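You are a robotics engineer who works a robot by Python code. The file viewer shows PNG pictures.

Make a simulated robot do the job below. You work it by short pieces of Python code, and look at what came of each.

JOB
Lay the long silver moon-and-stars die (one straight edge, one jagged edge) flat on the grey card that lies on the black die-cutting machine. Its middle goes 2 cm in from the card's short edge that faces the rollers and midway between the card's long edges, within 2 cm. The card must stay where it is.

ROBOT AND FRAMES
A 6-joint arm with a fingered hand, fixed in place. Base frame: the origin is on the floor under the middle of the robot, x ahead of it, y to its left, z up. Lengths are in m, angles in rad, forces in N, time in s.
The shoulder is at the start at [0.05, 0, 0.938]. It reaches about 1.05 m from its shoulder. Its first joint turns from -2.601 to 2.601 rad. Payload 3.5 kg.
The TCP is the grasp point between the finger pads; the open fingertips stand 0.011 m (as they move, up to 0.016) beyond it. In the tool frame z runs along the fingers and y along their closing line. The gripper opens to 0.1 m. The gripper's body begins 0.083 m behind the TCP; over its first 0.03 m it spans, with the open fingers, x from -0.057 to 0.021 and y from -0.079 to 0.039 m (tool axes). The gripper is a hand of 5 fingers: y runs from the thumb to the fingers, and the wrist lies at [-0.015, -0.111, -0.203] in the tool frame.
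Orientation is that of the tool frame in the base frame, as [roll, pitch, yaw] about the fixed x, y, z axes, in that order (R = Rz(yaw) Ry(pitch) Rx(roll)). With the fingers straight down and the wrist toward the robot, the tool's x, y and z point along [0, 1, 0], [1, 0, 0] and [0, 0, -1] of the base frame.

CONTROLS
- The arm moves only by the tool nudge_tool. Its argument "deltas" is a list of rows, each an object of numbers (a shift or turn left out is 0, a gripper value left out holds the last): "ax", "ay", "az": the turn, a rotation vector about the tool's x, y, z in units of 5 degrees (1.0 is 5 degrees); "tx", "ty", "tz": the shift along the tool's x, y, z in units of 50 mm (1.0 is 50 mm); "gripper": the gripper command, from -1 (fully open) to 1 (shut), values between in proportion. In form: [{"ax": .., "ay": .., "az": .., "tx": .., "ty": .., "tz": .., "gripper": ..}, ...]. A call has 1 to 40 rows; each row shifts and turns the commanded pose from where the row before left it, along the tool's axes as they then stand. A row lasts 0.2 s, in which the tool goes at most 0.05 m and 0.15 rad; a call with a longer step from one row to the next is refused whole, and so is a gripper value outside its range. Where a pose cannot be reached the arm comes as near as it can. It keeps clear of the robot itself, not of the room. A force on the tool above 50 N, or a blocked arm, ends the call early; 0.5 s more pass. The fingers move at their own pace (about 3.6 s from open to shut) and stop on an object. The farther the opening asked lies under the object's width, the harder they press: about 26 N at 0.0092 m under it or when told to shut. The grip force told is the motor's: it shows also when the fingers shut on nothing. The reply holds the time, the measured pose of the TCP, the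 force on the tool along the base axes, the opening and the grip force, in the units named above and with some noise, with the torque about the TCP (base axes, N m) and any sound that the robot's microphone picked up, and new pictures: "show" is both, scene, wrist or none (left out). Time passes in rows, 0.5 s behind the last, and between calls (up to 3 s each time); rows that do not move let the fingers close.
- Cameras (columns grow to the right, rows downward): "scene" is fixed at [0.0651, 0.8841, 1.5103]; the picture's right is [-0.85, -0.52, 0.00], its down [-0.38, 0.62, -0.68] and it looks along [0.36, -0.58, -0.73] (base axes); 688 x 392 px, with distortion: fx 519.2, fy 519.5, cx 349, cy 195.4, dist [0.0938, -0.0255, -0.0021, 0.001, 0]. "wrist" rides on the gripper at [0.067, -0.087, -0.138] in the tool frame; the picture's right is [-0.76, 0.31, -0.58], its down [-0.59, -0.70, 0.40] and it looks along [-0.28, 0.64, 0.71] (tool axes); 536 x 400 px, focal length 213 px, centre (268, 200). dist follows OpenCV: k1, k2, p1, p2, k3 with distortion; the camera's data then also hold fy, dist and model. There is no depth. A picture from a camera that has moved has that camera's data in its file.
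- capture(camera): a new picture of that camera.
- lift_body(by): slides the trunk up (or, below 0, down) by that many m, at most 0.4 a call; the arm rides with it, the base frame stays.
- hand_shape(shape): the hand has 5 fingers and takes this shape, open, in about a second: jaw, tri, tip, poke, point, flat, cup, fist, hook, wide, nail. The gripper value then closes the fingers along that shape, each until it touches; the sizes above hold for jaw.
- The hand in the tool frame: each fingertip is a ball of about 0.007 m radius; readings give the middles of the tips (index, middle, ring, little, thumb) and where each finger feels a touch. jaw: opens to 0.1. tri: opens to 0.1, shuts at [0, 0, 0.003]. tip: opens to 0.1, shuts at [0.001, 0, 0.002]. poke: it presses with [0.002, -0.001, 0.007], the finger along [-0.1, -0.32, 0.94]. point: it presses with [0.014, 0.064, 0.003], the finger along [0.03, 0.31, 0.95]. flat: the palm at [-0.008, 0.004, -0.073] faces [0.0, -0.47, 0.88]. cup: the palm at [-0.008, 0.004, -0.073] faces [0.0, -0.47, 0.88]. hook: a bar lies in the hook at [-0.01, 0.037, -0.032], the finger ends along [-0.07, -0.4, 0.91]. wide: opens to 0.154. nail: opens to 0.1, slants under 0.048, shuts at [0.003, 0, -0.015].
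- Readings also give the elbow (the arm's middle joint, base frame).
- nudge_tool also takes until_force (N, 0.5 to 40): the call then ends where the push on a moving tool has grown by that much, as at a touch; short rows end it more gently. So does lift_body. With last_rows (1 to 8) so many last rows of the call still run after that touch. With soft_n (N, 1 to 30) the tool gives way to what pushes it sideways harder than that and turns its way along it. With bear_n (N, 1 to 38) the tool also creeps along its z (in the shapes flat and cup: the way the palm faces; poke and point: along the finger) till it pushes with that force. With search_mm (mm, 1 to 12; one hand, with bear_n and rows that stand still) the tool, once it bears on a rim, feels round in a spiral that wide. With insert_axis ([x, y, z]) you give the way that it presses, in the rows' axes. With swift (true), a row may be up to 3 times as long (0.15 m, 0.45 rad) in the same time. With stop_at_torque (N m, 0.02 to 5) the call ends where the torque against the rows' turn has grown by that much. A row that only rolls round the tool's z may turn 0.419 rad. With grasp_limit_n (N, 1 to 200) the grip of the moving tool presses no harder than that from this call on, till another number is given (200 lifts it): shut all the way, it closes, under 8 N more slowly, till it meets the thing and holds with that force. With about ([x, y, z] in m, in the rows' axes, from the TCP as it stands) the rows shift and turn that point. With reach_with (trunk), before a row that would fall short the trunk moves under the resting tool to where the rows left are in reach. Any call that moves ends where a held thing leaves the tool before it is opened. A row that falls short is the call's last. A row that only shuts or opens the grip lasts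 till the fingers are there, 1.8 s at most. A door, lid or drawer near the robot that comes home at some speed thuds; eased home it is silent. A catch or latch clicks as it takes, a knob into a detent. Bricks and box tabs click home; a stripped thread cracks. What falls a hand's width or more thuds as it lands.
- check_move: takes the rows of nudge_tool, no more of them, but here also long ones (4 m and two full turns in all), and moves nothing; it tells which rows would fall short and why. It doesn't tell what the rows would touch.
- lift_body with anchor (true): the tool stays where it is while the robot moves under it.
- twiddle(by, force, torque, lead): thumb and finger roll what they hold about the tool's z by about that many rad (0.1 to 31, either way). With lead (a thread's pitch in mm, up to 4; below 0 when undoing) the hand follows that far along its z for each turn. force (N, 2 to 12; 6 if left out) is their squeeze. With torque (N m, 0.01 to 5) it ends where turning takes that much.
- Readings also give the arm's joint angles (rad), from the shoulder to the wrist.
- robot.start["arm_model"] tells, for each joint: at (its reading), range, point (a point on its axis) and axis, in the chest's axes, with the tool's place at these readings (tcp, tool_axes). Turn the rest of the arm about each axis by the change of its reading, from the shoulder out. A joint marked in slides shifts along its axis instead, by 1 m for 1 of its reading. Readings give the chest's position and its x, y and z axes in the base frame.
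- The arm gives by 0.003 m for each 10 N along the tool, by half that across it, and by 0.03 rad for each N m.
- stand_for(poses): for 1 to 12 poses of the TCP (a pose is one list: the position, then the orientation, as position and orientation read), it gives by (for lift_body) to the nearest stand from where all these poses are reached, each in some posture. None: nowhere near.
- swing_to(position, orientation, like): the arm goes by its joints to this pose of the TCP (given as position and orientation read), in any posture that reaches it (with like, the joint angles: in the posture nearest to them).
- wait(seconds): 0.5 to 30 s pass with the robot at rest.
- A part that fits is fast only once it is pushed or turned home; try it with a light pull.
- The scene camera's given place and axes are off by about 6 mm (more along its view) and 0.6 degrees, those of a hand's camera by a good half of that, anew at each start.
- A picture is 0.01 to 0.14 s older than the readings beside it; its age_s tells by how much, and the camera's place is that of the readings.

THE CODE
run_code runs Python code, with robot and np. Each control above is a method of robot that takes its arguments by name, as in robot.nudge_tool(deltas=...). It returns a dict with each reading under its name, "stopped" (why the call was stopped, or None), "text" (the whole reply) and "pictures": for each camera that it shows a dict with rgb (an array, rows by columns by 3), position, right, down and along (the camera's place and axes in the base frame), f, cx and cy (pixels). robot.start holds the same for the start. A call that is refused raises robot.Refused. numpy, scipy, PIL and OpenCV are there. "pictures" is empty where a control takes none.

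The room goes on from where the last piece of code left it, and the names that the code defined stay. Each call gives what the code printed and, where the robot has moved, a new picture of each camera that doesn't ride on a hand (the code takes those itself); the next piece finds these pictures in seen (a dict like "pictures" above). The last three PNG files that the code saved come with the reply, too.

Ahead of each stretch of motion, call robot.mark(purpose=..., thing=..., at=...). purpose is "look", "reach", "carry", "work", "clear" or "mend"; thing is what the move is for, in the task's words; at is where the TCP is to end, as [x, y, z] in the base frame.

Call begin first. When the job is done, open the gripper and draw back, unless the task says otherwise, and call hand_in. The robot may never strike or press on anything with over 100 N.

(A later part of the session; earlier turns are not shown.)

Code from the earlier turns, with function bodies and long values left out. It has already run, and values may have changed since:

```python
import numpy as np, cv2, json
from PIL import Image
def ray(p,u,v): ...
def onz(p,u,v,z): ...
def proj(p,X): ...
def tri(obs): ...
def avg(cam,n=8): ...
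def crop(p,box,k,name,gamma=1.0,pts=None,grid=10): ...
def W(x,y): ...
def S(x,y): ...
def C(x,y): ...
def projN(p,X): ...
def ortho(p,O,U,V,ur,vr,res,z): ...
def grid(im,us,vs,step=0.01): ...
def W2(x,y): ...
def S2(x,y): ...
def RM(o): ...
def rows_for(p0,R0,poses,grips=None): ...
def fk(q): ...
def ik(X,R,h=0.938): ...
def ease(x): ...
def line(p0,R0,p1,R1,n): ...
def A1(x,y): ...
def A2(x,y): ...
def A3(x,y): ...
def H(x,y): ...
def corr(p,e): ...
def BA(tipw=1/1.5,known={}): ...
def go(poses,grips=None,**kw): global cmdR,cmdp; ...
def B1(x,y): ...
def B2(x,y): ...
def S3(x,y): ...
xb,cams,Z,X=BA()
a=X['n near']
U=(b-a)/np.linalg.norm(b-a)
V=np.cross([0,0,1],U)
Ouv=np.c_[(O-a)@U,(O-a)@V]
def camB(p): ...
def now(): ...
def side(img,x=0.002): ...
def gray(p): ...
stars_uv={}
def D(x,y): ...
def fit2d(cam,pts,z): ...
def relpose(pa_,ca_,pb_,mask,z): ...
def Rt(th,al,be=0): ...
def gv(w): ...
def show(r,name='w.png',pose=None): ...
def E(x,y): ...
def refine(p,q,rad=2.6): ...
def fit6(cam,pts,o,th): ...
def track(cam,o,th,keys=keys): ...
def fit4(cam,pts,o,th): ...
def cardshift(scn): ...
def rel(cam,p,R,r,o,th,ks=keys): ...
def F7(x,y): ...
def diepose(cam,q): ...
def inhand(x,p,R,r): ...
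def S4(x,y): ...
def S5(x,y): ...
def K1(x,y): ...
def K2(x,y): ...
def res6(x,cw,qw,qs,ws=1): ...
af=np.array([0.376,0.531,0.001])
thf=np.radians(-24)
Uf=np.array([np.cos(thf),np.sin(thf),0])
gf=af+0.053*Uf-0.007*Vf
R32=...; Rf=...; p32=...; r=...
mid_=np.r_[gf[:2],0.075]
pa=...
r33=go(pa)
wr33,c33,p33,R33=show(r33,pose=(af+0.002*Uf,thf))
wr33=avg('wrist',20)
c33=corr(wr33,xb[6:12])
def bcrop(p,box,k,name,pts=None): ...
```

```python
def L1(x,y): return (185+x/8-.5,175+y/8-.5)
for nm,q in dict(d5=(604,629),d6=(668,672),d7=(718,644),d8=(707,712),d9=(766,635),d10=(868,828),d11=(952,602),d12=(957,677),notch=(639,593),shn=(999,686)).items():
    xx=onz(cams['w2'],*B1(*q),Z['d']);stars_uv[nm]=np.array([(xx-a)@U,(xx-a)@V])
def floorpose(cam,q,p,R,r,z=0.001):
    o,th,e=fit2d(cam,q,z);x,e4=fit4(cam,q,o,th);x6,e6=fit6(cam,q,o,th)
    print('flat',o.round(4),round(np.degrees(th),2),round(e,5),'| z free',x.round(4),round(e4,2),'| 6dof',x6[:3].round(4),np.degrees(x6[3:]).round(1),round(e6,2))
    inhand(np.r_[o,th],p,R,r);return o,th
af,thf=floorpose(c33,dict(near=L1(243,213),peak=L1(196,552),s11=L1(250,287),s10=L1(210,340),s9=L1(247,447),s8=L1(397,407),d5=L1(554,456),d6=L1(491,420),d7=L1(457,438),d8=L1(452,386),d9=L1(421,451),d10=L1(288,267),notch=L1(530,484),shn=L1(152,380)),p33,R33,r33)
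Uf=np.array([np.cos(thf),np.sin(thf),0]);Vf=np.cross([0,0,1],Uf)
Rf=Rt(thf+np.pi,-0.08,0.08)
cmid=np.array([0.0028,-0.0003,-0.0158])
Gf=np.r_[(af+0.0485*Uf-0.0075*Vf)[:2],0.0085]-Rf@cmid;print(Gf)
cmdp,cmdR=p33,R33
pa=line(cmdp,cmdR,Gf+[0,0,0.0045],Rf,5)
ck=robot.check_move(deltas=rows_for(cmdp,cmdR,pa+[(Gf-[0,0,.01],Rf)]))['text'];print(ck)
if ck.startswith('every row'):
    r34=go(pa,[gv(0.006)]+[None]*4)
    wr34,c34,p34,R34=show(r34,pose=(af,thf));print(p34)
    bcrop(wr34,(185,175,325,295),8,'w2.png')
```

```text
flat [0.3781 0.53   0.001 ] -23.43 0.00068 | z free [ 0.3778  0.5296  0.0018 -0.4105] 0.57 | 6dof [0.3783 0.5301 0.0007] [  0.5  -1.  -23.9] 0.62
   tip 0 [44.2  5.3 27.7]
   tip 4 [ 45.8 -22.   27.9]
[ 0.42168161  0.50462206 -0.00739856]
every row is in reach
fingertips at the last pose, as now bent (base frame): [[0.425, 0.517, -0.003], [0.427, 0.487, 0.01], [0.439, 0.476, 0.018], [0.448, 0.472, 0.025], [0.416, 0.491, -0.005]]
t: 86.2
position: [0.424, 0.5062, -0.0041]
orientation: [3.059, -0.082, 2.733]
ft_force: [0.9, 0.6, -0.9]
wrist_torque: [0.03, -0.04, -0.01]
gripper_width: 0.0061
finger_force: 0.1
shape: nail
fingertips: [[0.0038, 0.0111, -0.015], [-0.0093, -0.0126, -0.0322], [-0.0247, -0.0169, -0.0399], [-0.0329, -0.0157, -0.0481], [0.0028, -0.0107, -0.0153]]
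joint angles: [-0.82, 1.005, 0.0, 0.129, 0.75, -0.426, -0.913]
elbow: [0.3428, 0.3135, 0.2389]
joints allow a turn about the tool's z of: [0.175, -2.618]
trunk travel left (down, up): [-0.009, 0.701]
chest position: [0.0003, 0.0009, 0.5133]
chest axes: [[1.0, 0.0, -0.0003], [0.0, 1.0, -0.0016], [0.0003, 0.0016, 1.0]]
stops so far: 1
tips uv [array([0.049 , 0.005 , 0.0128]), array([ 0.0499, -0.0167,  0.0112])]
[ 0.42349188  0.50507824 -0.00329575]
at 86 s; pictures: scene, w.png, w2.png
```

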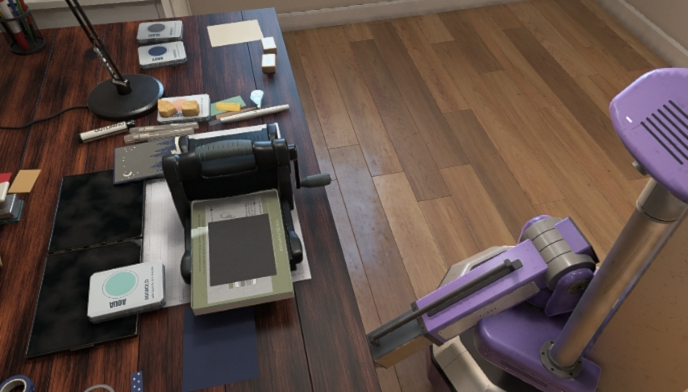

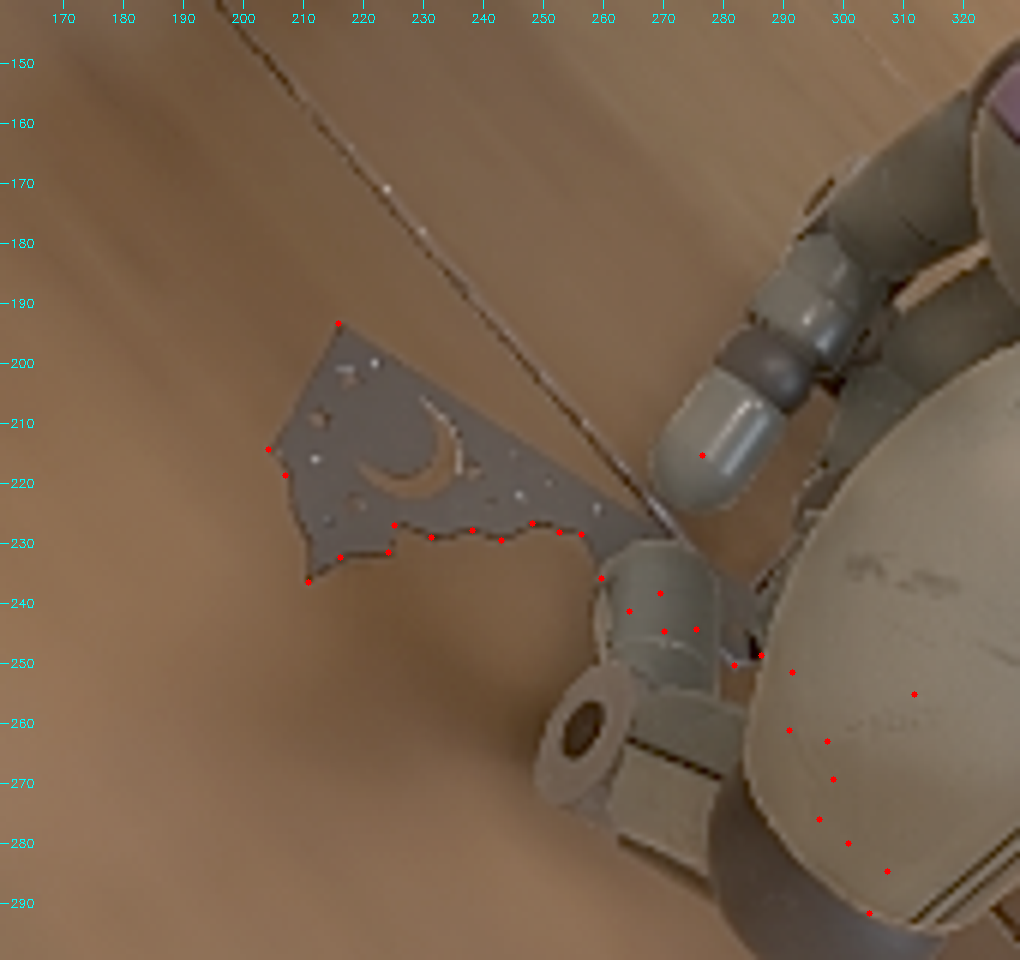

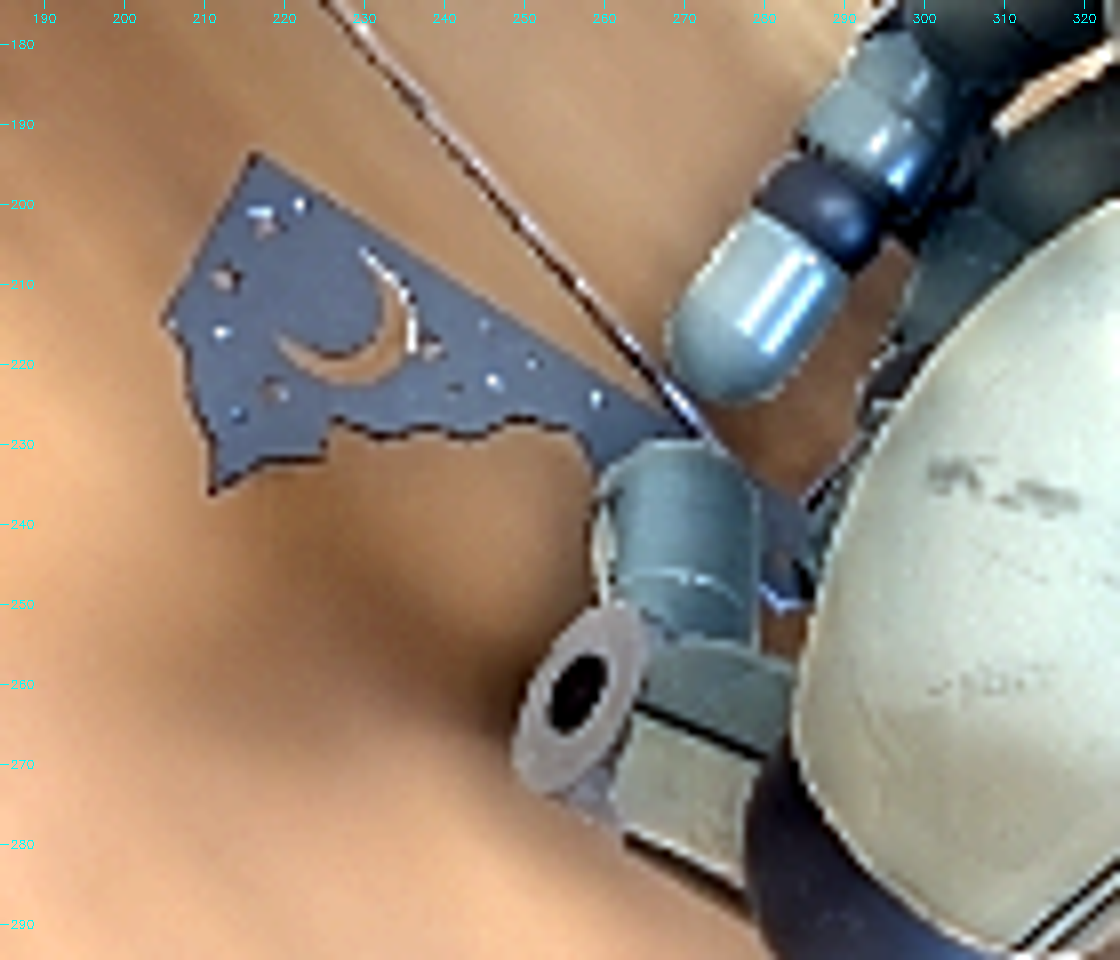

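```python
cmdp,cmdR=p34,R34
tg=p34-0.0013*Vf
r35=go([(tg-[0,0,d],R34) for d in np.arange(0.001,0.0095,0.001)],until_force=6)
wr35,c35,p35,R35=show(r35,pose=(af,thf));print(p35)
inhand(np.r_[af,thf],p35,R35,r35)
bcrop(wr35,(185,175,325,295),8,'w2.png')
```

```text
t: 88.1
position: [0.421, 0.5036, -0.007]
orientation: [3.06, -0.081, 2.733]
ft_force: [-0.1, 1.2, 3.4]
wrist_torque: [-0.02, 0.01, -0.02]
gripper_width: 0.0064
finger_force: 0.1
shape: nail
fingertips: [[0.0038, 0.0111, -0.015], [-0.0093, -0.0126, -0.0322], [-0.0247, -0.0169, -0.0399], [-0.0329, -0.0157, -0.0481], [0.0017, -0.0095, -0.0157]]
touch: [-, -, -, -, [-0.0019, -0.0104, -0.0083]]
joint angles: [-0.819, 1.0, 0.0, 0.129, 0.756, -0.422, -0.92]
elbow: [0.3425, 0.3122, 0.238]
joints allow a turn about the tool's z of: [0.0, -2.618]
trunk travel left (down, up): [-0.01, 0.7]
chest position: [0.0003, 0.0009, 0.5133]
chest axes: [[1.0, 0.0, -0.0001], [0.0, 1.0, -0.0015], [0.0001, 0.0015, 1.0]]
stops so far: 1
stopped in row 7: the force on the tool changed by as much as was asked; the commanded pose now lies on the row's line, as far along as the tool got
tips uv [array([0.0488, 0.0028, 0.0107]), array([ 0.0508, -0.0178,  0.0095])]
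[ 0.42239521  0.50308347 -0.00544006]
   tip 0 [48.8  2.8  9.7]
   tip 4 [ 50.8 -17.8   8.5]
   touch [ 53.8 -18.1   0.8]
at 88 s; pictures: scene, w.png, w2.png
```

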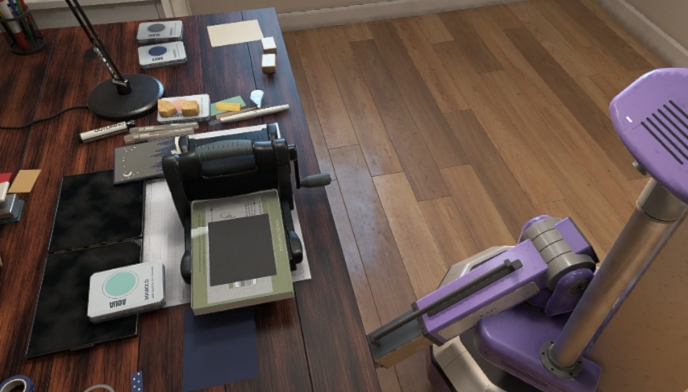

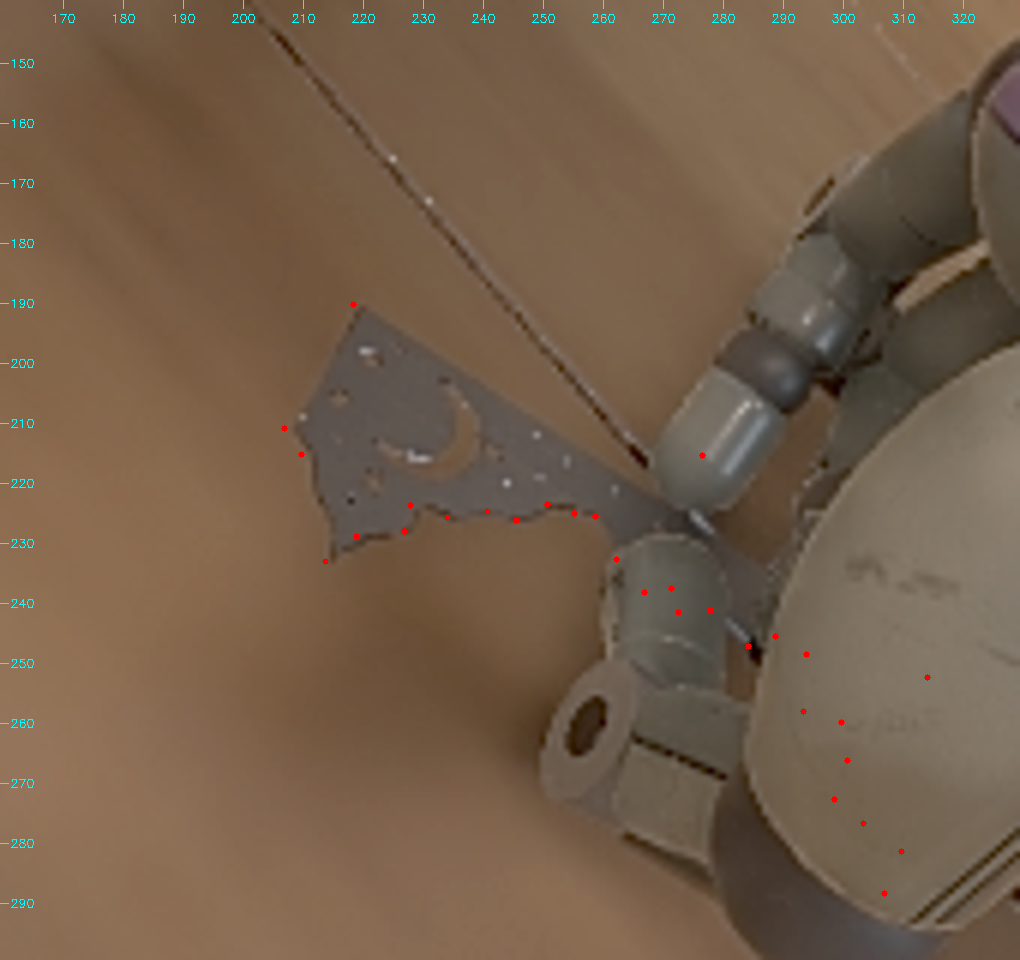

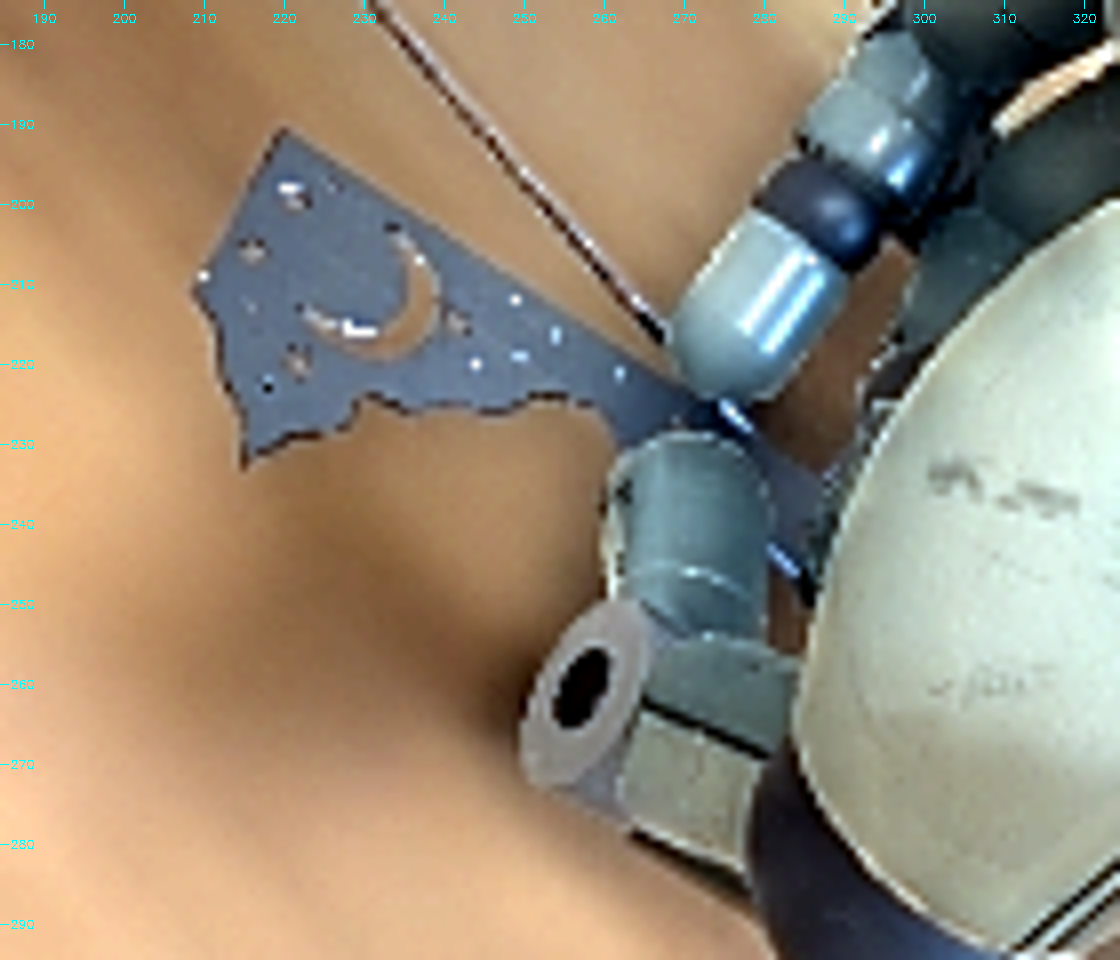

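```python
r36=robot.nudge_tool(deltas=[{'ax':0.02/np.radians(5)},{'ax':0.02/np.radians(5)},{},{}],about=[0.002,0.0,-0.008],bear_n=7);print(r36['text'])
wr36,c36,p36,R36=show(r36,pose=(af,thf));print(p36)
inhand(np.r_[af,thf],p36,R36,r36)
```

```text
t: 89.0
position: [0.4213, 0.5028, -0.0074]
orientation: [3.099, -0.083, 2.737]
ft_force: [-0.9, 0.2, 5.1]
mean force: [-0.09, -0.18, 5.71]
wrist_torque: [-0.05, -0.02, 0.0]
gripper_width: 0.007
finger_force: 0.0
shape: nail
fingertips: [[0.0038, 0.0111, -0.015], [-0.0093, -0.0126, -0.0322], [-0.0247, -0.0169, -0.0399], [-0.0329, -0.0157, -0.0481], [0.0016, -0.0113, -0.0155]]
touch: [-, -, -, -, [-0.0019, -0.0087, -0.0087]]
joint angles: [-0.824, 1.012, 0.0, 0.133, 0.667, -0.457, -0.836]
elbow: [0.3467, 0.3201, 0.2409]
joints allow a turn about the tool's z of: [0.175, -2.618]
trunk travel left (down, up): [-0.01, 0.7]
chest position: [0.0002, 0.0008, 0.5133]
chest axes: [[1.0, 0.0, 0.0], [0.0, 1.0, -0.0014], [0.0, 0.0014, 1.0]]
stops so far: 1
tips uv [array([0.0486, 0.0033, 0.0095]), array([ 0.0508, -0.0191,  0.0089])]
[ 0.42216959  0.50301734 -0.00623427]
   tip 0 [48.6  3.3  8.5]
   tip 4 [ 50.8 -19.1   7.9]
   touch [ 53.7 -16.3   0.9]
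at 89 s; pictures: scene, w.png
```

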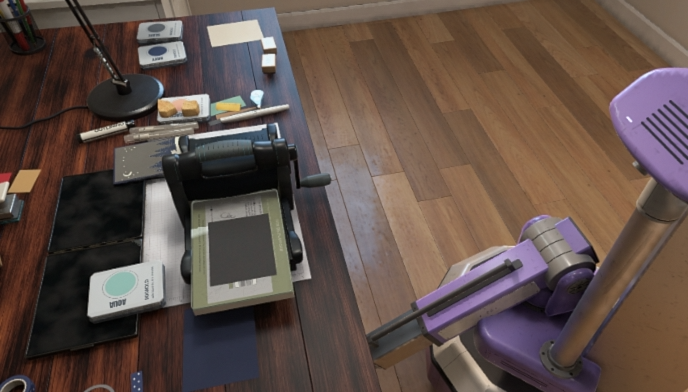

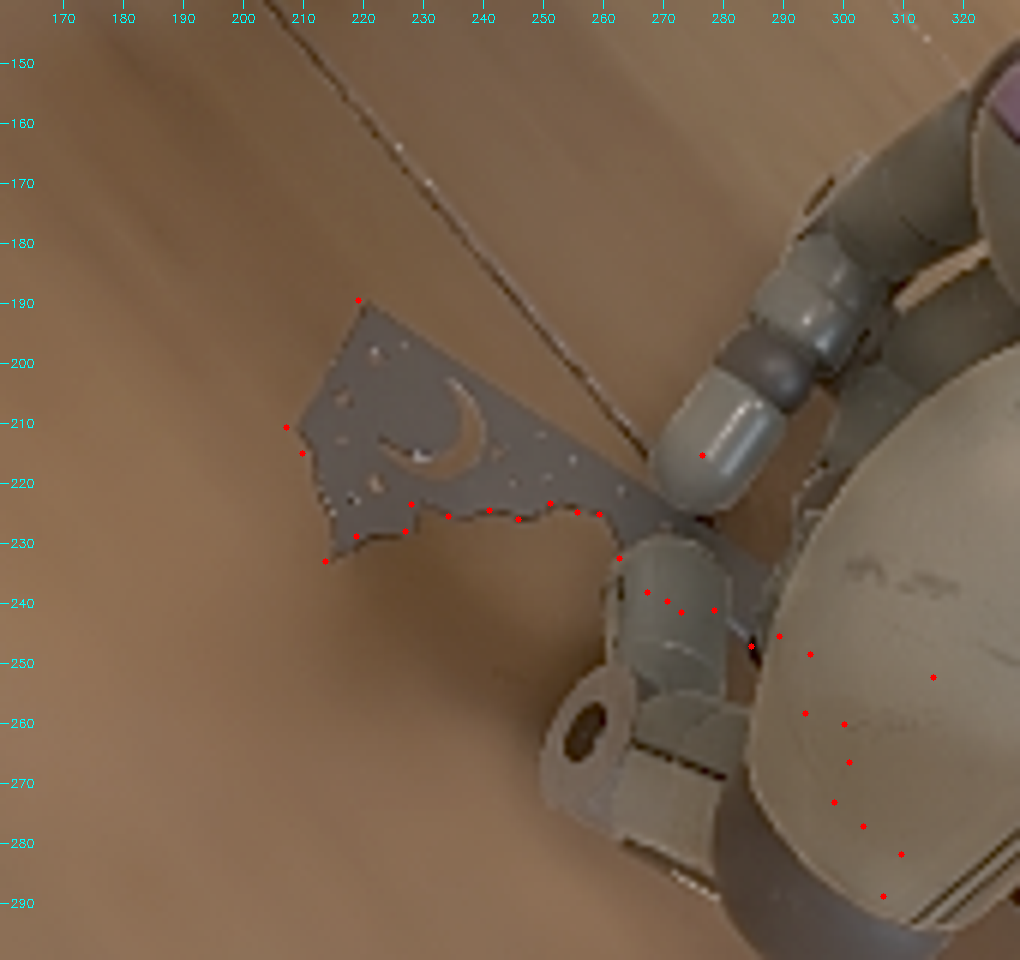

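```python
r37=robot.nudge_tool(deltas=[{'ax':0.02/np.radians(5)},{'ax':0.02/np.radians(5)},{},{}],about=[0.002,0.0,-0.008],bear_n=7);print(r37['text'])
wr37,c37,p37,R37=show(r37,pose=(af,thf));print(p37)
inhand(np.r_[af,thf],p37,R37,r37)
```

```text
t: 90.2
position: [0.4211, 0.5025, -0.0076]
orientation: [3.137, -0.084, 2.732]
ft_force: [0.8, -0.9, 5.7]
mean force: [0.15, 0.24, 6.59]
wrist_torque: [-0.05, 0.0, 0.07]
gripper_width: 0.0075
finger_force: 0.0
shape: nail
fingertips: [[0.0041, 0.0109, -0.0159], [-0.0093, -0.0126, -0.0322], [-0.0247, -0.0169, -0.0399], [-0.0329, -0.0157, -0.0481], [0.0016, -0.0113, -0.0155]]
touch: [[0.0068, 0.0086, -0.0073], -, -, -, [-0.0022, -0.0048, -0.0085]]
joint angles: [-0.827, 1.023, 0.0, 0.136, 0.593, -0.489, -0.759]
elbow: [0.3454, 0.3272, 0.2479]
joints allow a turn about the tool's z of: [0.175, -2.618]
trunk travel left (down, up): [-0.01, 0.7]
chest position: [0.0002, 0.0008, 0.5133]
chest axes: [[1.0, 0.0, 0.0], [0.0, 1.0, -0.0013], [0.0, 0.0013, 1.0]]
stops so far: 1
tips uv [array([0.0474, 0.0023, 0.0103]), array([ 0.0498, -0.0199,  0.0095])]
[ 0.42074653  0.50225176 -0.00598542]
   tip 0 [47.4  2.3  9.3]
   tip 4 [ 49.8 -19.9   8.5]
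   touch [44.   0.1  0.9]
   touch [ 53.  -13.3   1.3]
at 90 s; pictures: scene, w.png
```

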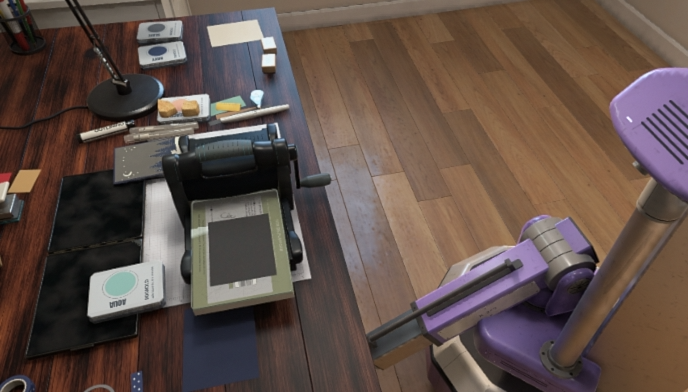

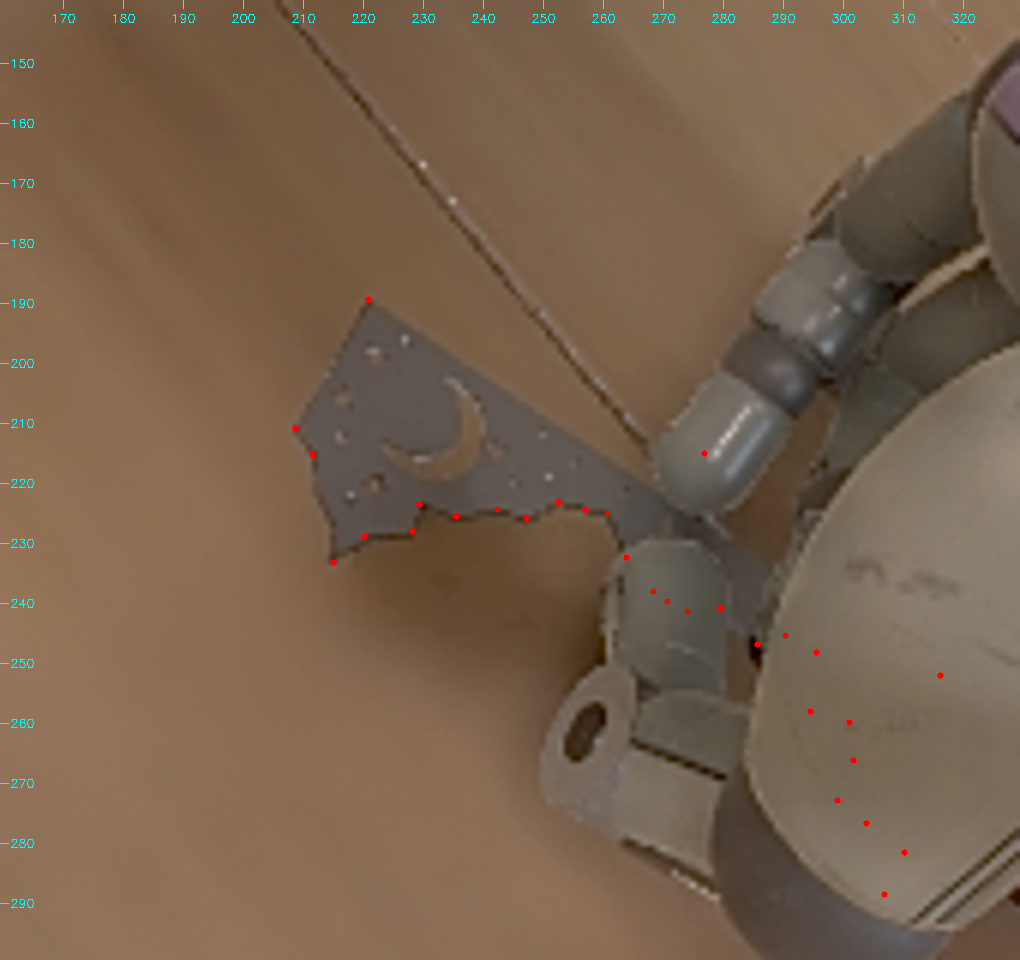

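```python
Rf=Rt(thf+np.pi,0.15,0.19)
cmid=np.array([0.0027,-0.0004,-0.0158])
Gf=np.r_[(af+0.0495*Uf-0.0092*Vf)[:2],0.0095]-Rf@cmid;print(Gf)
cmdp,cmdR=p37,R37
up=p37+[0,0,0.006]
top=Gf+[0,0,0.005]
pa=[(up,R37)]+line(up,R37,top,Rf,4)
ck=robot.check_move(deltas=rows_for(cmdp,cmdR,pa+[(Gf-[0,0,.012],Rf)]))['text'];print(ck)
if ck.startswith('every row'):
    r38=go(pa,[None,gv(0.016)]+[None]*3)
    wr38,c38,p38,R38=show(r38,pose=(af,thf));print(p38)
    cmdp,cmdR=p38,R38
    r39=go([(np.r_[Gf[:2],p38[2]-d],Rf) for d in np.arange(0.001,0.0125,0.001)],until_force=10)
    wr39,c39,p39,R39=show(r39,pose=(af,thf));print(p39)
    inhand(np.r_[af,thf],p39,R39,r39)
```

```text
[ 0.41880326  0.50013791 -0.00640674]
every row is in reach
fingertips at the last pose, as now bent (base frame): [[0.424, 0.514, -0.008], [0.43, 0.489, 0.009], [0.444, 0.479, 0.014], [0.454, 0.476, 0.02], [0.417, 0.493, -0.005]]
t: 91.6
position: [0.4198, 0.5009, -0.0048]
orientation: [-2.984, -0.185, 2.717]
ft_force: [-0.3, 0.3, 0.4]
wrist_torque: [-0.01, -0.01, 0.01]
gripper_width: 0.0164
finger_force: 0.1
shape: nail
fingertips: [[0.0041, 0.0158, -0.0136], [-0.0093, -0.0126, -0.0322], [-0.0247, -0.0169, -0.0399], [-0.0329, -0.0157, -0.0481], [0.0029, -0.0156, -0.0153]]
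joint angles: [-0.81, 1.072, 0.0, 0.161, 0.496, -0.709, -0.609]
elbow: [0.3781, 0.3439, 0.2518]
joints allow a turn about the tool's z of: [2.793, -1.745]
trunk travel left (down, up): [-0.009, 0.701]
chest position: [-0.0001, 0.0013, 0.514]
chest axes: [[1.0, 0.0, -0.0003], [0.0, 1.0, -0.0017], [0.0003, 0.0017, 1.0]]
stops so far: 1
tips uv [array([0.0476, 0.0078, 0.0084]), array([ 0.0495, -0.023 ,  0.0145])]
[ 0.41939988  0.50119673 -0.0032034 ]
t: 93.3
position: [0.42, 0.5007, -0.0047]
orientation: [-2.989, -0.186, 2.717]
ft_force: [0.8, 0.4, 3.4]
wrist_torque: [0.05, -0.03, 0.01]
gripper_width: 0.0151
finger_force: 0.1
shape: nail
fingertips: [[0.0034, 0.0156, -0.0146], [-0.0093, -0.0126, -0.0322], [-0.0247, -0.0169, -0.0399], [-0.0329, -0.0157, -0.0481], [0.0029, -0.0156, -0.0153]]
touch: [[-0.0018, 0.0128, -0.007], -, -, -, -]
joint angles: [-0.81, 1.07, 0.0, 0.159, 0.497, -0.707, -0.613]
elbow: [0.3769, 0.3417, 0.2568]
joints allow a turn about the tool's z of: [2.793, -1.92]
trunk travel left (down, up): [-0.01, 0.7]
chest position: [-0.0002, 0.0011, 0.514]
chest axes: [[1.0, 0.0, -0.0001], [0.0, 1.0, -0.0015], [0.0001, 0.0015, 1.0]]
stops so far: 1
stopped in row 6: the force on the tool changed by as much as was asked; the commanded pose now lies on the row's line, as far along as the tool got
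tips uv [array([0.0499, 0.0061, 0.0097]), array([ 0.0509, -0.0247,  0.0149])]
[ 0.42012246  0.49915783 -0.0027958 ]
   tip 0 [49.9  6.1  8.7]
   tip 4 [ 50.9 -24.7  13.9]
   touch [53.7  2.1  0.8]
at 93 s; pictures: scene, w.png
```

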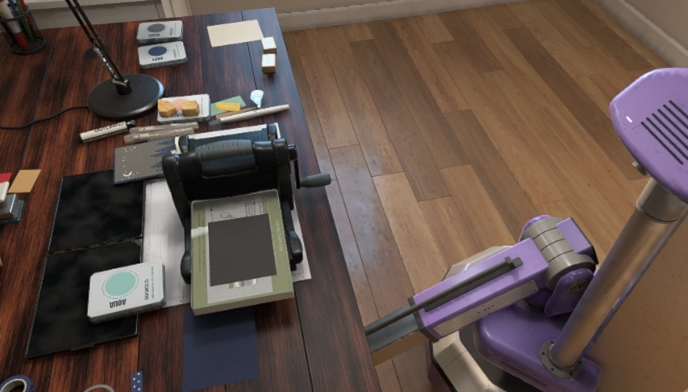

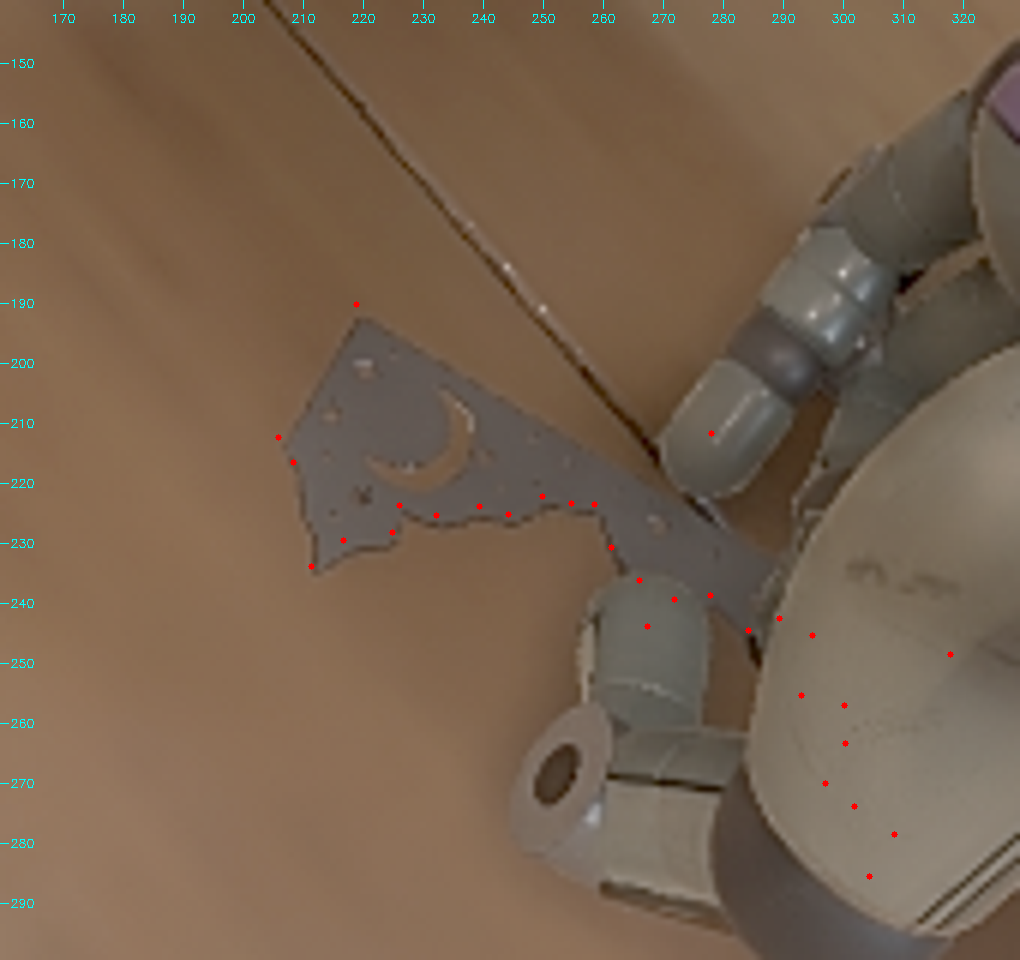

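```python
r40=robot.nudge_tool(deltas=[{}]*5,bear_n=14);print(r40['text'])
wr40,c40,p40,R40=show(r40,pose=(af,thf));print(p40)
inhand(np.r_[af,thf],p40,R40,r40)
```

```text
t: 94.7
position: [0.4197, 0.5012, -0.0076]
orientation: [-2.995, -0.185, 2.717]
ft_force: [3.4, 2.1, 13.6]
mean force: [3.14, 2.17, 9.94]
wrist_torque: [0.14, -0.1, -0.04]
gripper_width: 0.0172
finger_force: 0.1
shape: nail
fingertips: [[0.0032, 0.0146, -0.0158], [-0.0093, -0.0126, -0.0322], [-0.0247, -0.0169, -0.0399], [-0.0329, -0.0157, -0.0481], [0.0029, -0.0156, -0.0153]]
touch: [[-0.0012, 0.0117, -0.0091], -, -, -, -]
joint angles: [-0.81, 1.065, 0.0, 0.161, 0.504, -0.698, -0.618]
elbow: [0.3777, 0.3422, 0.2506]
joints allow a turn about the tool's z of: [2.793, -1.745]
trunk travel left (down, up): [-0.01, 0.7]
chest position: [-0.0004, 0.0009, 0.5141]
chest axes: [[1.0, 0.0, 0.0003], [0.0, 1.0, -0.0009], [-0.0003, 0.0009, 1.0]]
stops so far: 1
tips uv [array([0.051 , 0.0069, 0.0079]), array([ 0.0515, -0.023 ,  0.0117])]
[ 0.42134081  0.50050248 -0.00597133]
   tip 0 [51.   6.9  6.9]
   tip 4 [ 51.5 -23.   10.7]
   touch [54.1  3.  -0. ]
at 95 s; pictures: scene, w.png
```

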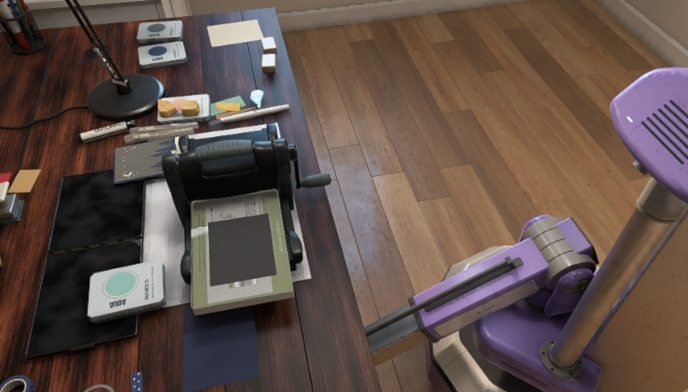

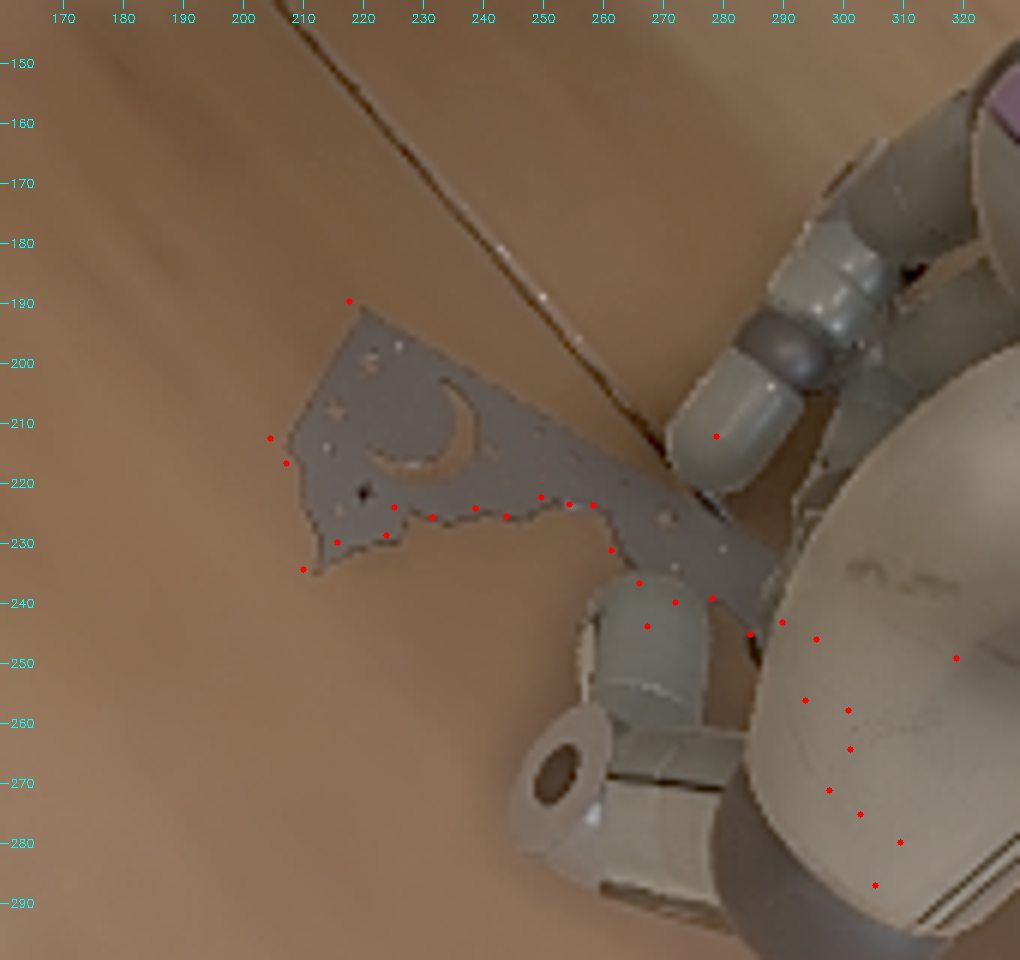

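```python
r41=robot.nudge_tool(deltas=[{'ax':-0.02/np.radians(5)}]*3+[{}]*2,about=[-0.001,0.0117,-0.009],bear_n=17);print(r41['text'])
wr41,c41,p41,R41=show(r41,pose=(af,thf));print(p41)
inhand(np.r_[af,thf],p41,R41,r41)
```

```text
t: 95.9
position: [0.4187, 0.5007, -0.007]
orientation: [-3.056, -0.188, 2.718]
ft_force: [5.4, 0.9, 18.3]
mean force: [5.12, 1.73, 18.09]
wrist_torque: [0.19, -0.12, -0.03]
gripper_width: 0.0155
finger_force: 0.1
shape: nail
fingertips: [[0.0026, 0.0141, -0.0148], [-0.0093, -0.0126, -0.0322], [-0.0247, -0.0169, -0.0399], [-0.0329, -0.0157, -0.0481], [0.0029, -0.0156, -0.0153]]
touch: [[-0.0019, 0.0133, -0.007], -, -, -, -]
joint angles: [-0.803, 1.049, 0.0, 0.152, 0.583, -0.642, -0.693]
elbow: [0.3695, 0.3299, 0.2466]
joints allow a turn about the tool's z of: [2.967, -2.094]
trunk travel left (down, up): [-0.01, 0.7]
chest position: [-0.0005, 0.0008, 0.5141]
chest axes: [[1.0, -0.0001, 0.0005], [0.0001, 1.0, -0.0007], [-0.0005, 0.0007, 1.0]]
stops so far: 1
tips uv [array([0.0501, 0.004 , 0.0097]), array([ 0.05  , -0.0255,  0.0127])]
[ 0.41948176  0.49974705 -0.00411947]
   tip 0 [50.1  4.   8.7]
   tip 4 [ 50.  -25.5  11.7]
   touch [53.1  2.5  0.3]
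at 96 s; pictures: scene, w.png
```

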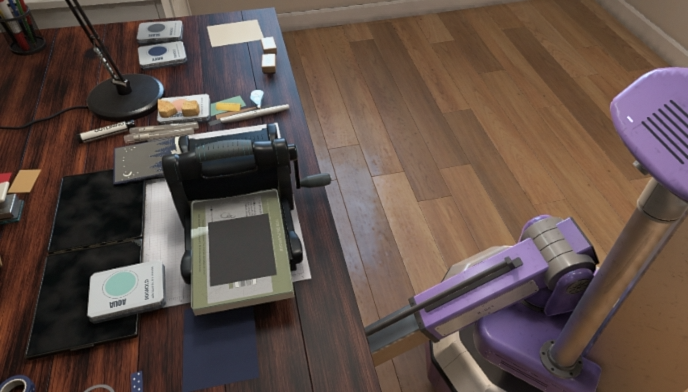

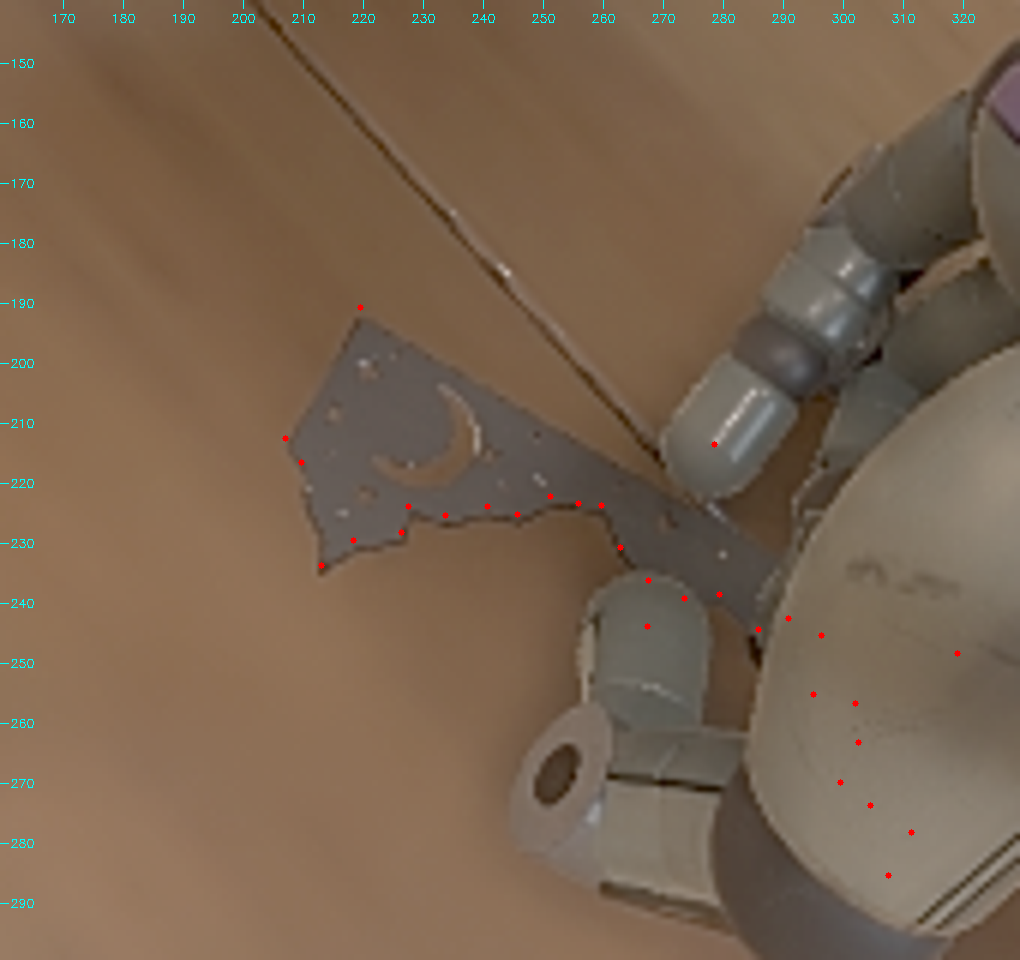

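```python
Rl=Rt(thf+np.pi*1.5,0.0,0.13)
cm=np.array([0.001,-0.001,-0.004])
Gl=np.r_[(af+0.049*Uf-0.0145*Vf)[:2],0.0085]-Rl@cm;print(Gl,ik(Gl,Rl,0.514))
robot.mark(purpose='mend',thing='long silver moon-and-stars die',at=[float(x) for x in Gl])
cmdp,cmdR=p41-[0,0,0.005],R41
up=p41+[0,0,0.012]
top=Gl+[0,0,0.012]
n=17
pa=[(p41+[0,0,0.003],R41),(up,R41)]+[(q+[0,0,0.008*np.sin(np.pi*(i+1)/n)],Q) for i,(q,Q) in enumerate(line(up,R41,top,Rl,n))]
ck=robot.check_move(deltas=rows_for(cmdp,cmdR,pa+[(Gl-[0,0,.012],Rl)]))['text'];print(ck)
if ck.startswith('every row'):
    r42=go(pa,[None,None,gv(0.082)]+[None]*(n-1))
    wr42,c42,p42,R42=show(r42,pose=(af,thf));print(p42)
    bcrop(wr42,(190,150,340,340),6,'w2.png',pts=[proj(c42,p42+R42@np.array(r42['fingertips'][i])) for i in (0,4)]+[proj(c42,af+u*Uf+v*Vf) for u,v in Ouv[[0,1,2,24,26,27]]])
```

```text
[0.41659859 0.49800116 0.00440412] (array([-0.794,  1.148, -0.   ,  0.278,  0.551, -1.532, -2.026]), np.float64(0.0))
every row is in reach
fingertips at the last pose, as now bent (base frame): [[0.4, 0.503, 0.003], [0.431, 0.506, 0.019], [0.441, 0.518, 0.025], [0.445, 0.528, 0.032], [0.429, 0.491, 0.004]]
t: 100.1
position: [0.4149, 0.4988, 0.0128]
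orientation: [3.136, -0.139, -1.977]
ft_force: [0.1, 1.0, -0.4]
wrist_torque: [0.0, -0.05, -0.02]
gripper_width: 0.0823
finger_force: 0.1
shape: nail
fingertips: [[-0.0003, 0.0486, 0.002], [-0.0093, -0.0126, -0.0322], [-0.0247, -0.0169, -0.0399], [-0.0329, -0.0157, -0.0481], [-0.0001, -0.0493, 0.0033]]
joint angles: [-0.794, 1.159, 0.0, 0.274, 0.552, -1.548, -2.019]
elbow: [0.4691, 0.4275, 0.2504]
joints allow a turn about the tool's z of: [4.712, -1.047]
trunk travel left (down, up): [-0.009, 0.701]
chest position: [-0.0001, 0.0014, 0.514]
chest axes: [[1.0, 0.0, -0.0005], [0.0, 1.0, -0.0019], [0.0005, 0.0019, 1.0]]
stops so far: 1
tips uv [array([-0.0031, -0.0141,  0.0123]), array([ 0.0948, -0.0142,  0.0107])]
[0.41432778 0.49905711 0.01410803]
at 100 s; pictures: scene, w.png, w2.png
```

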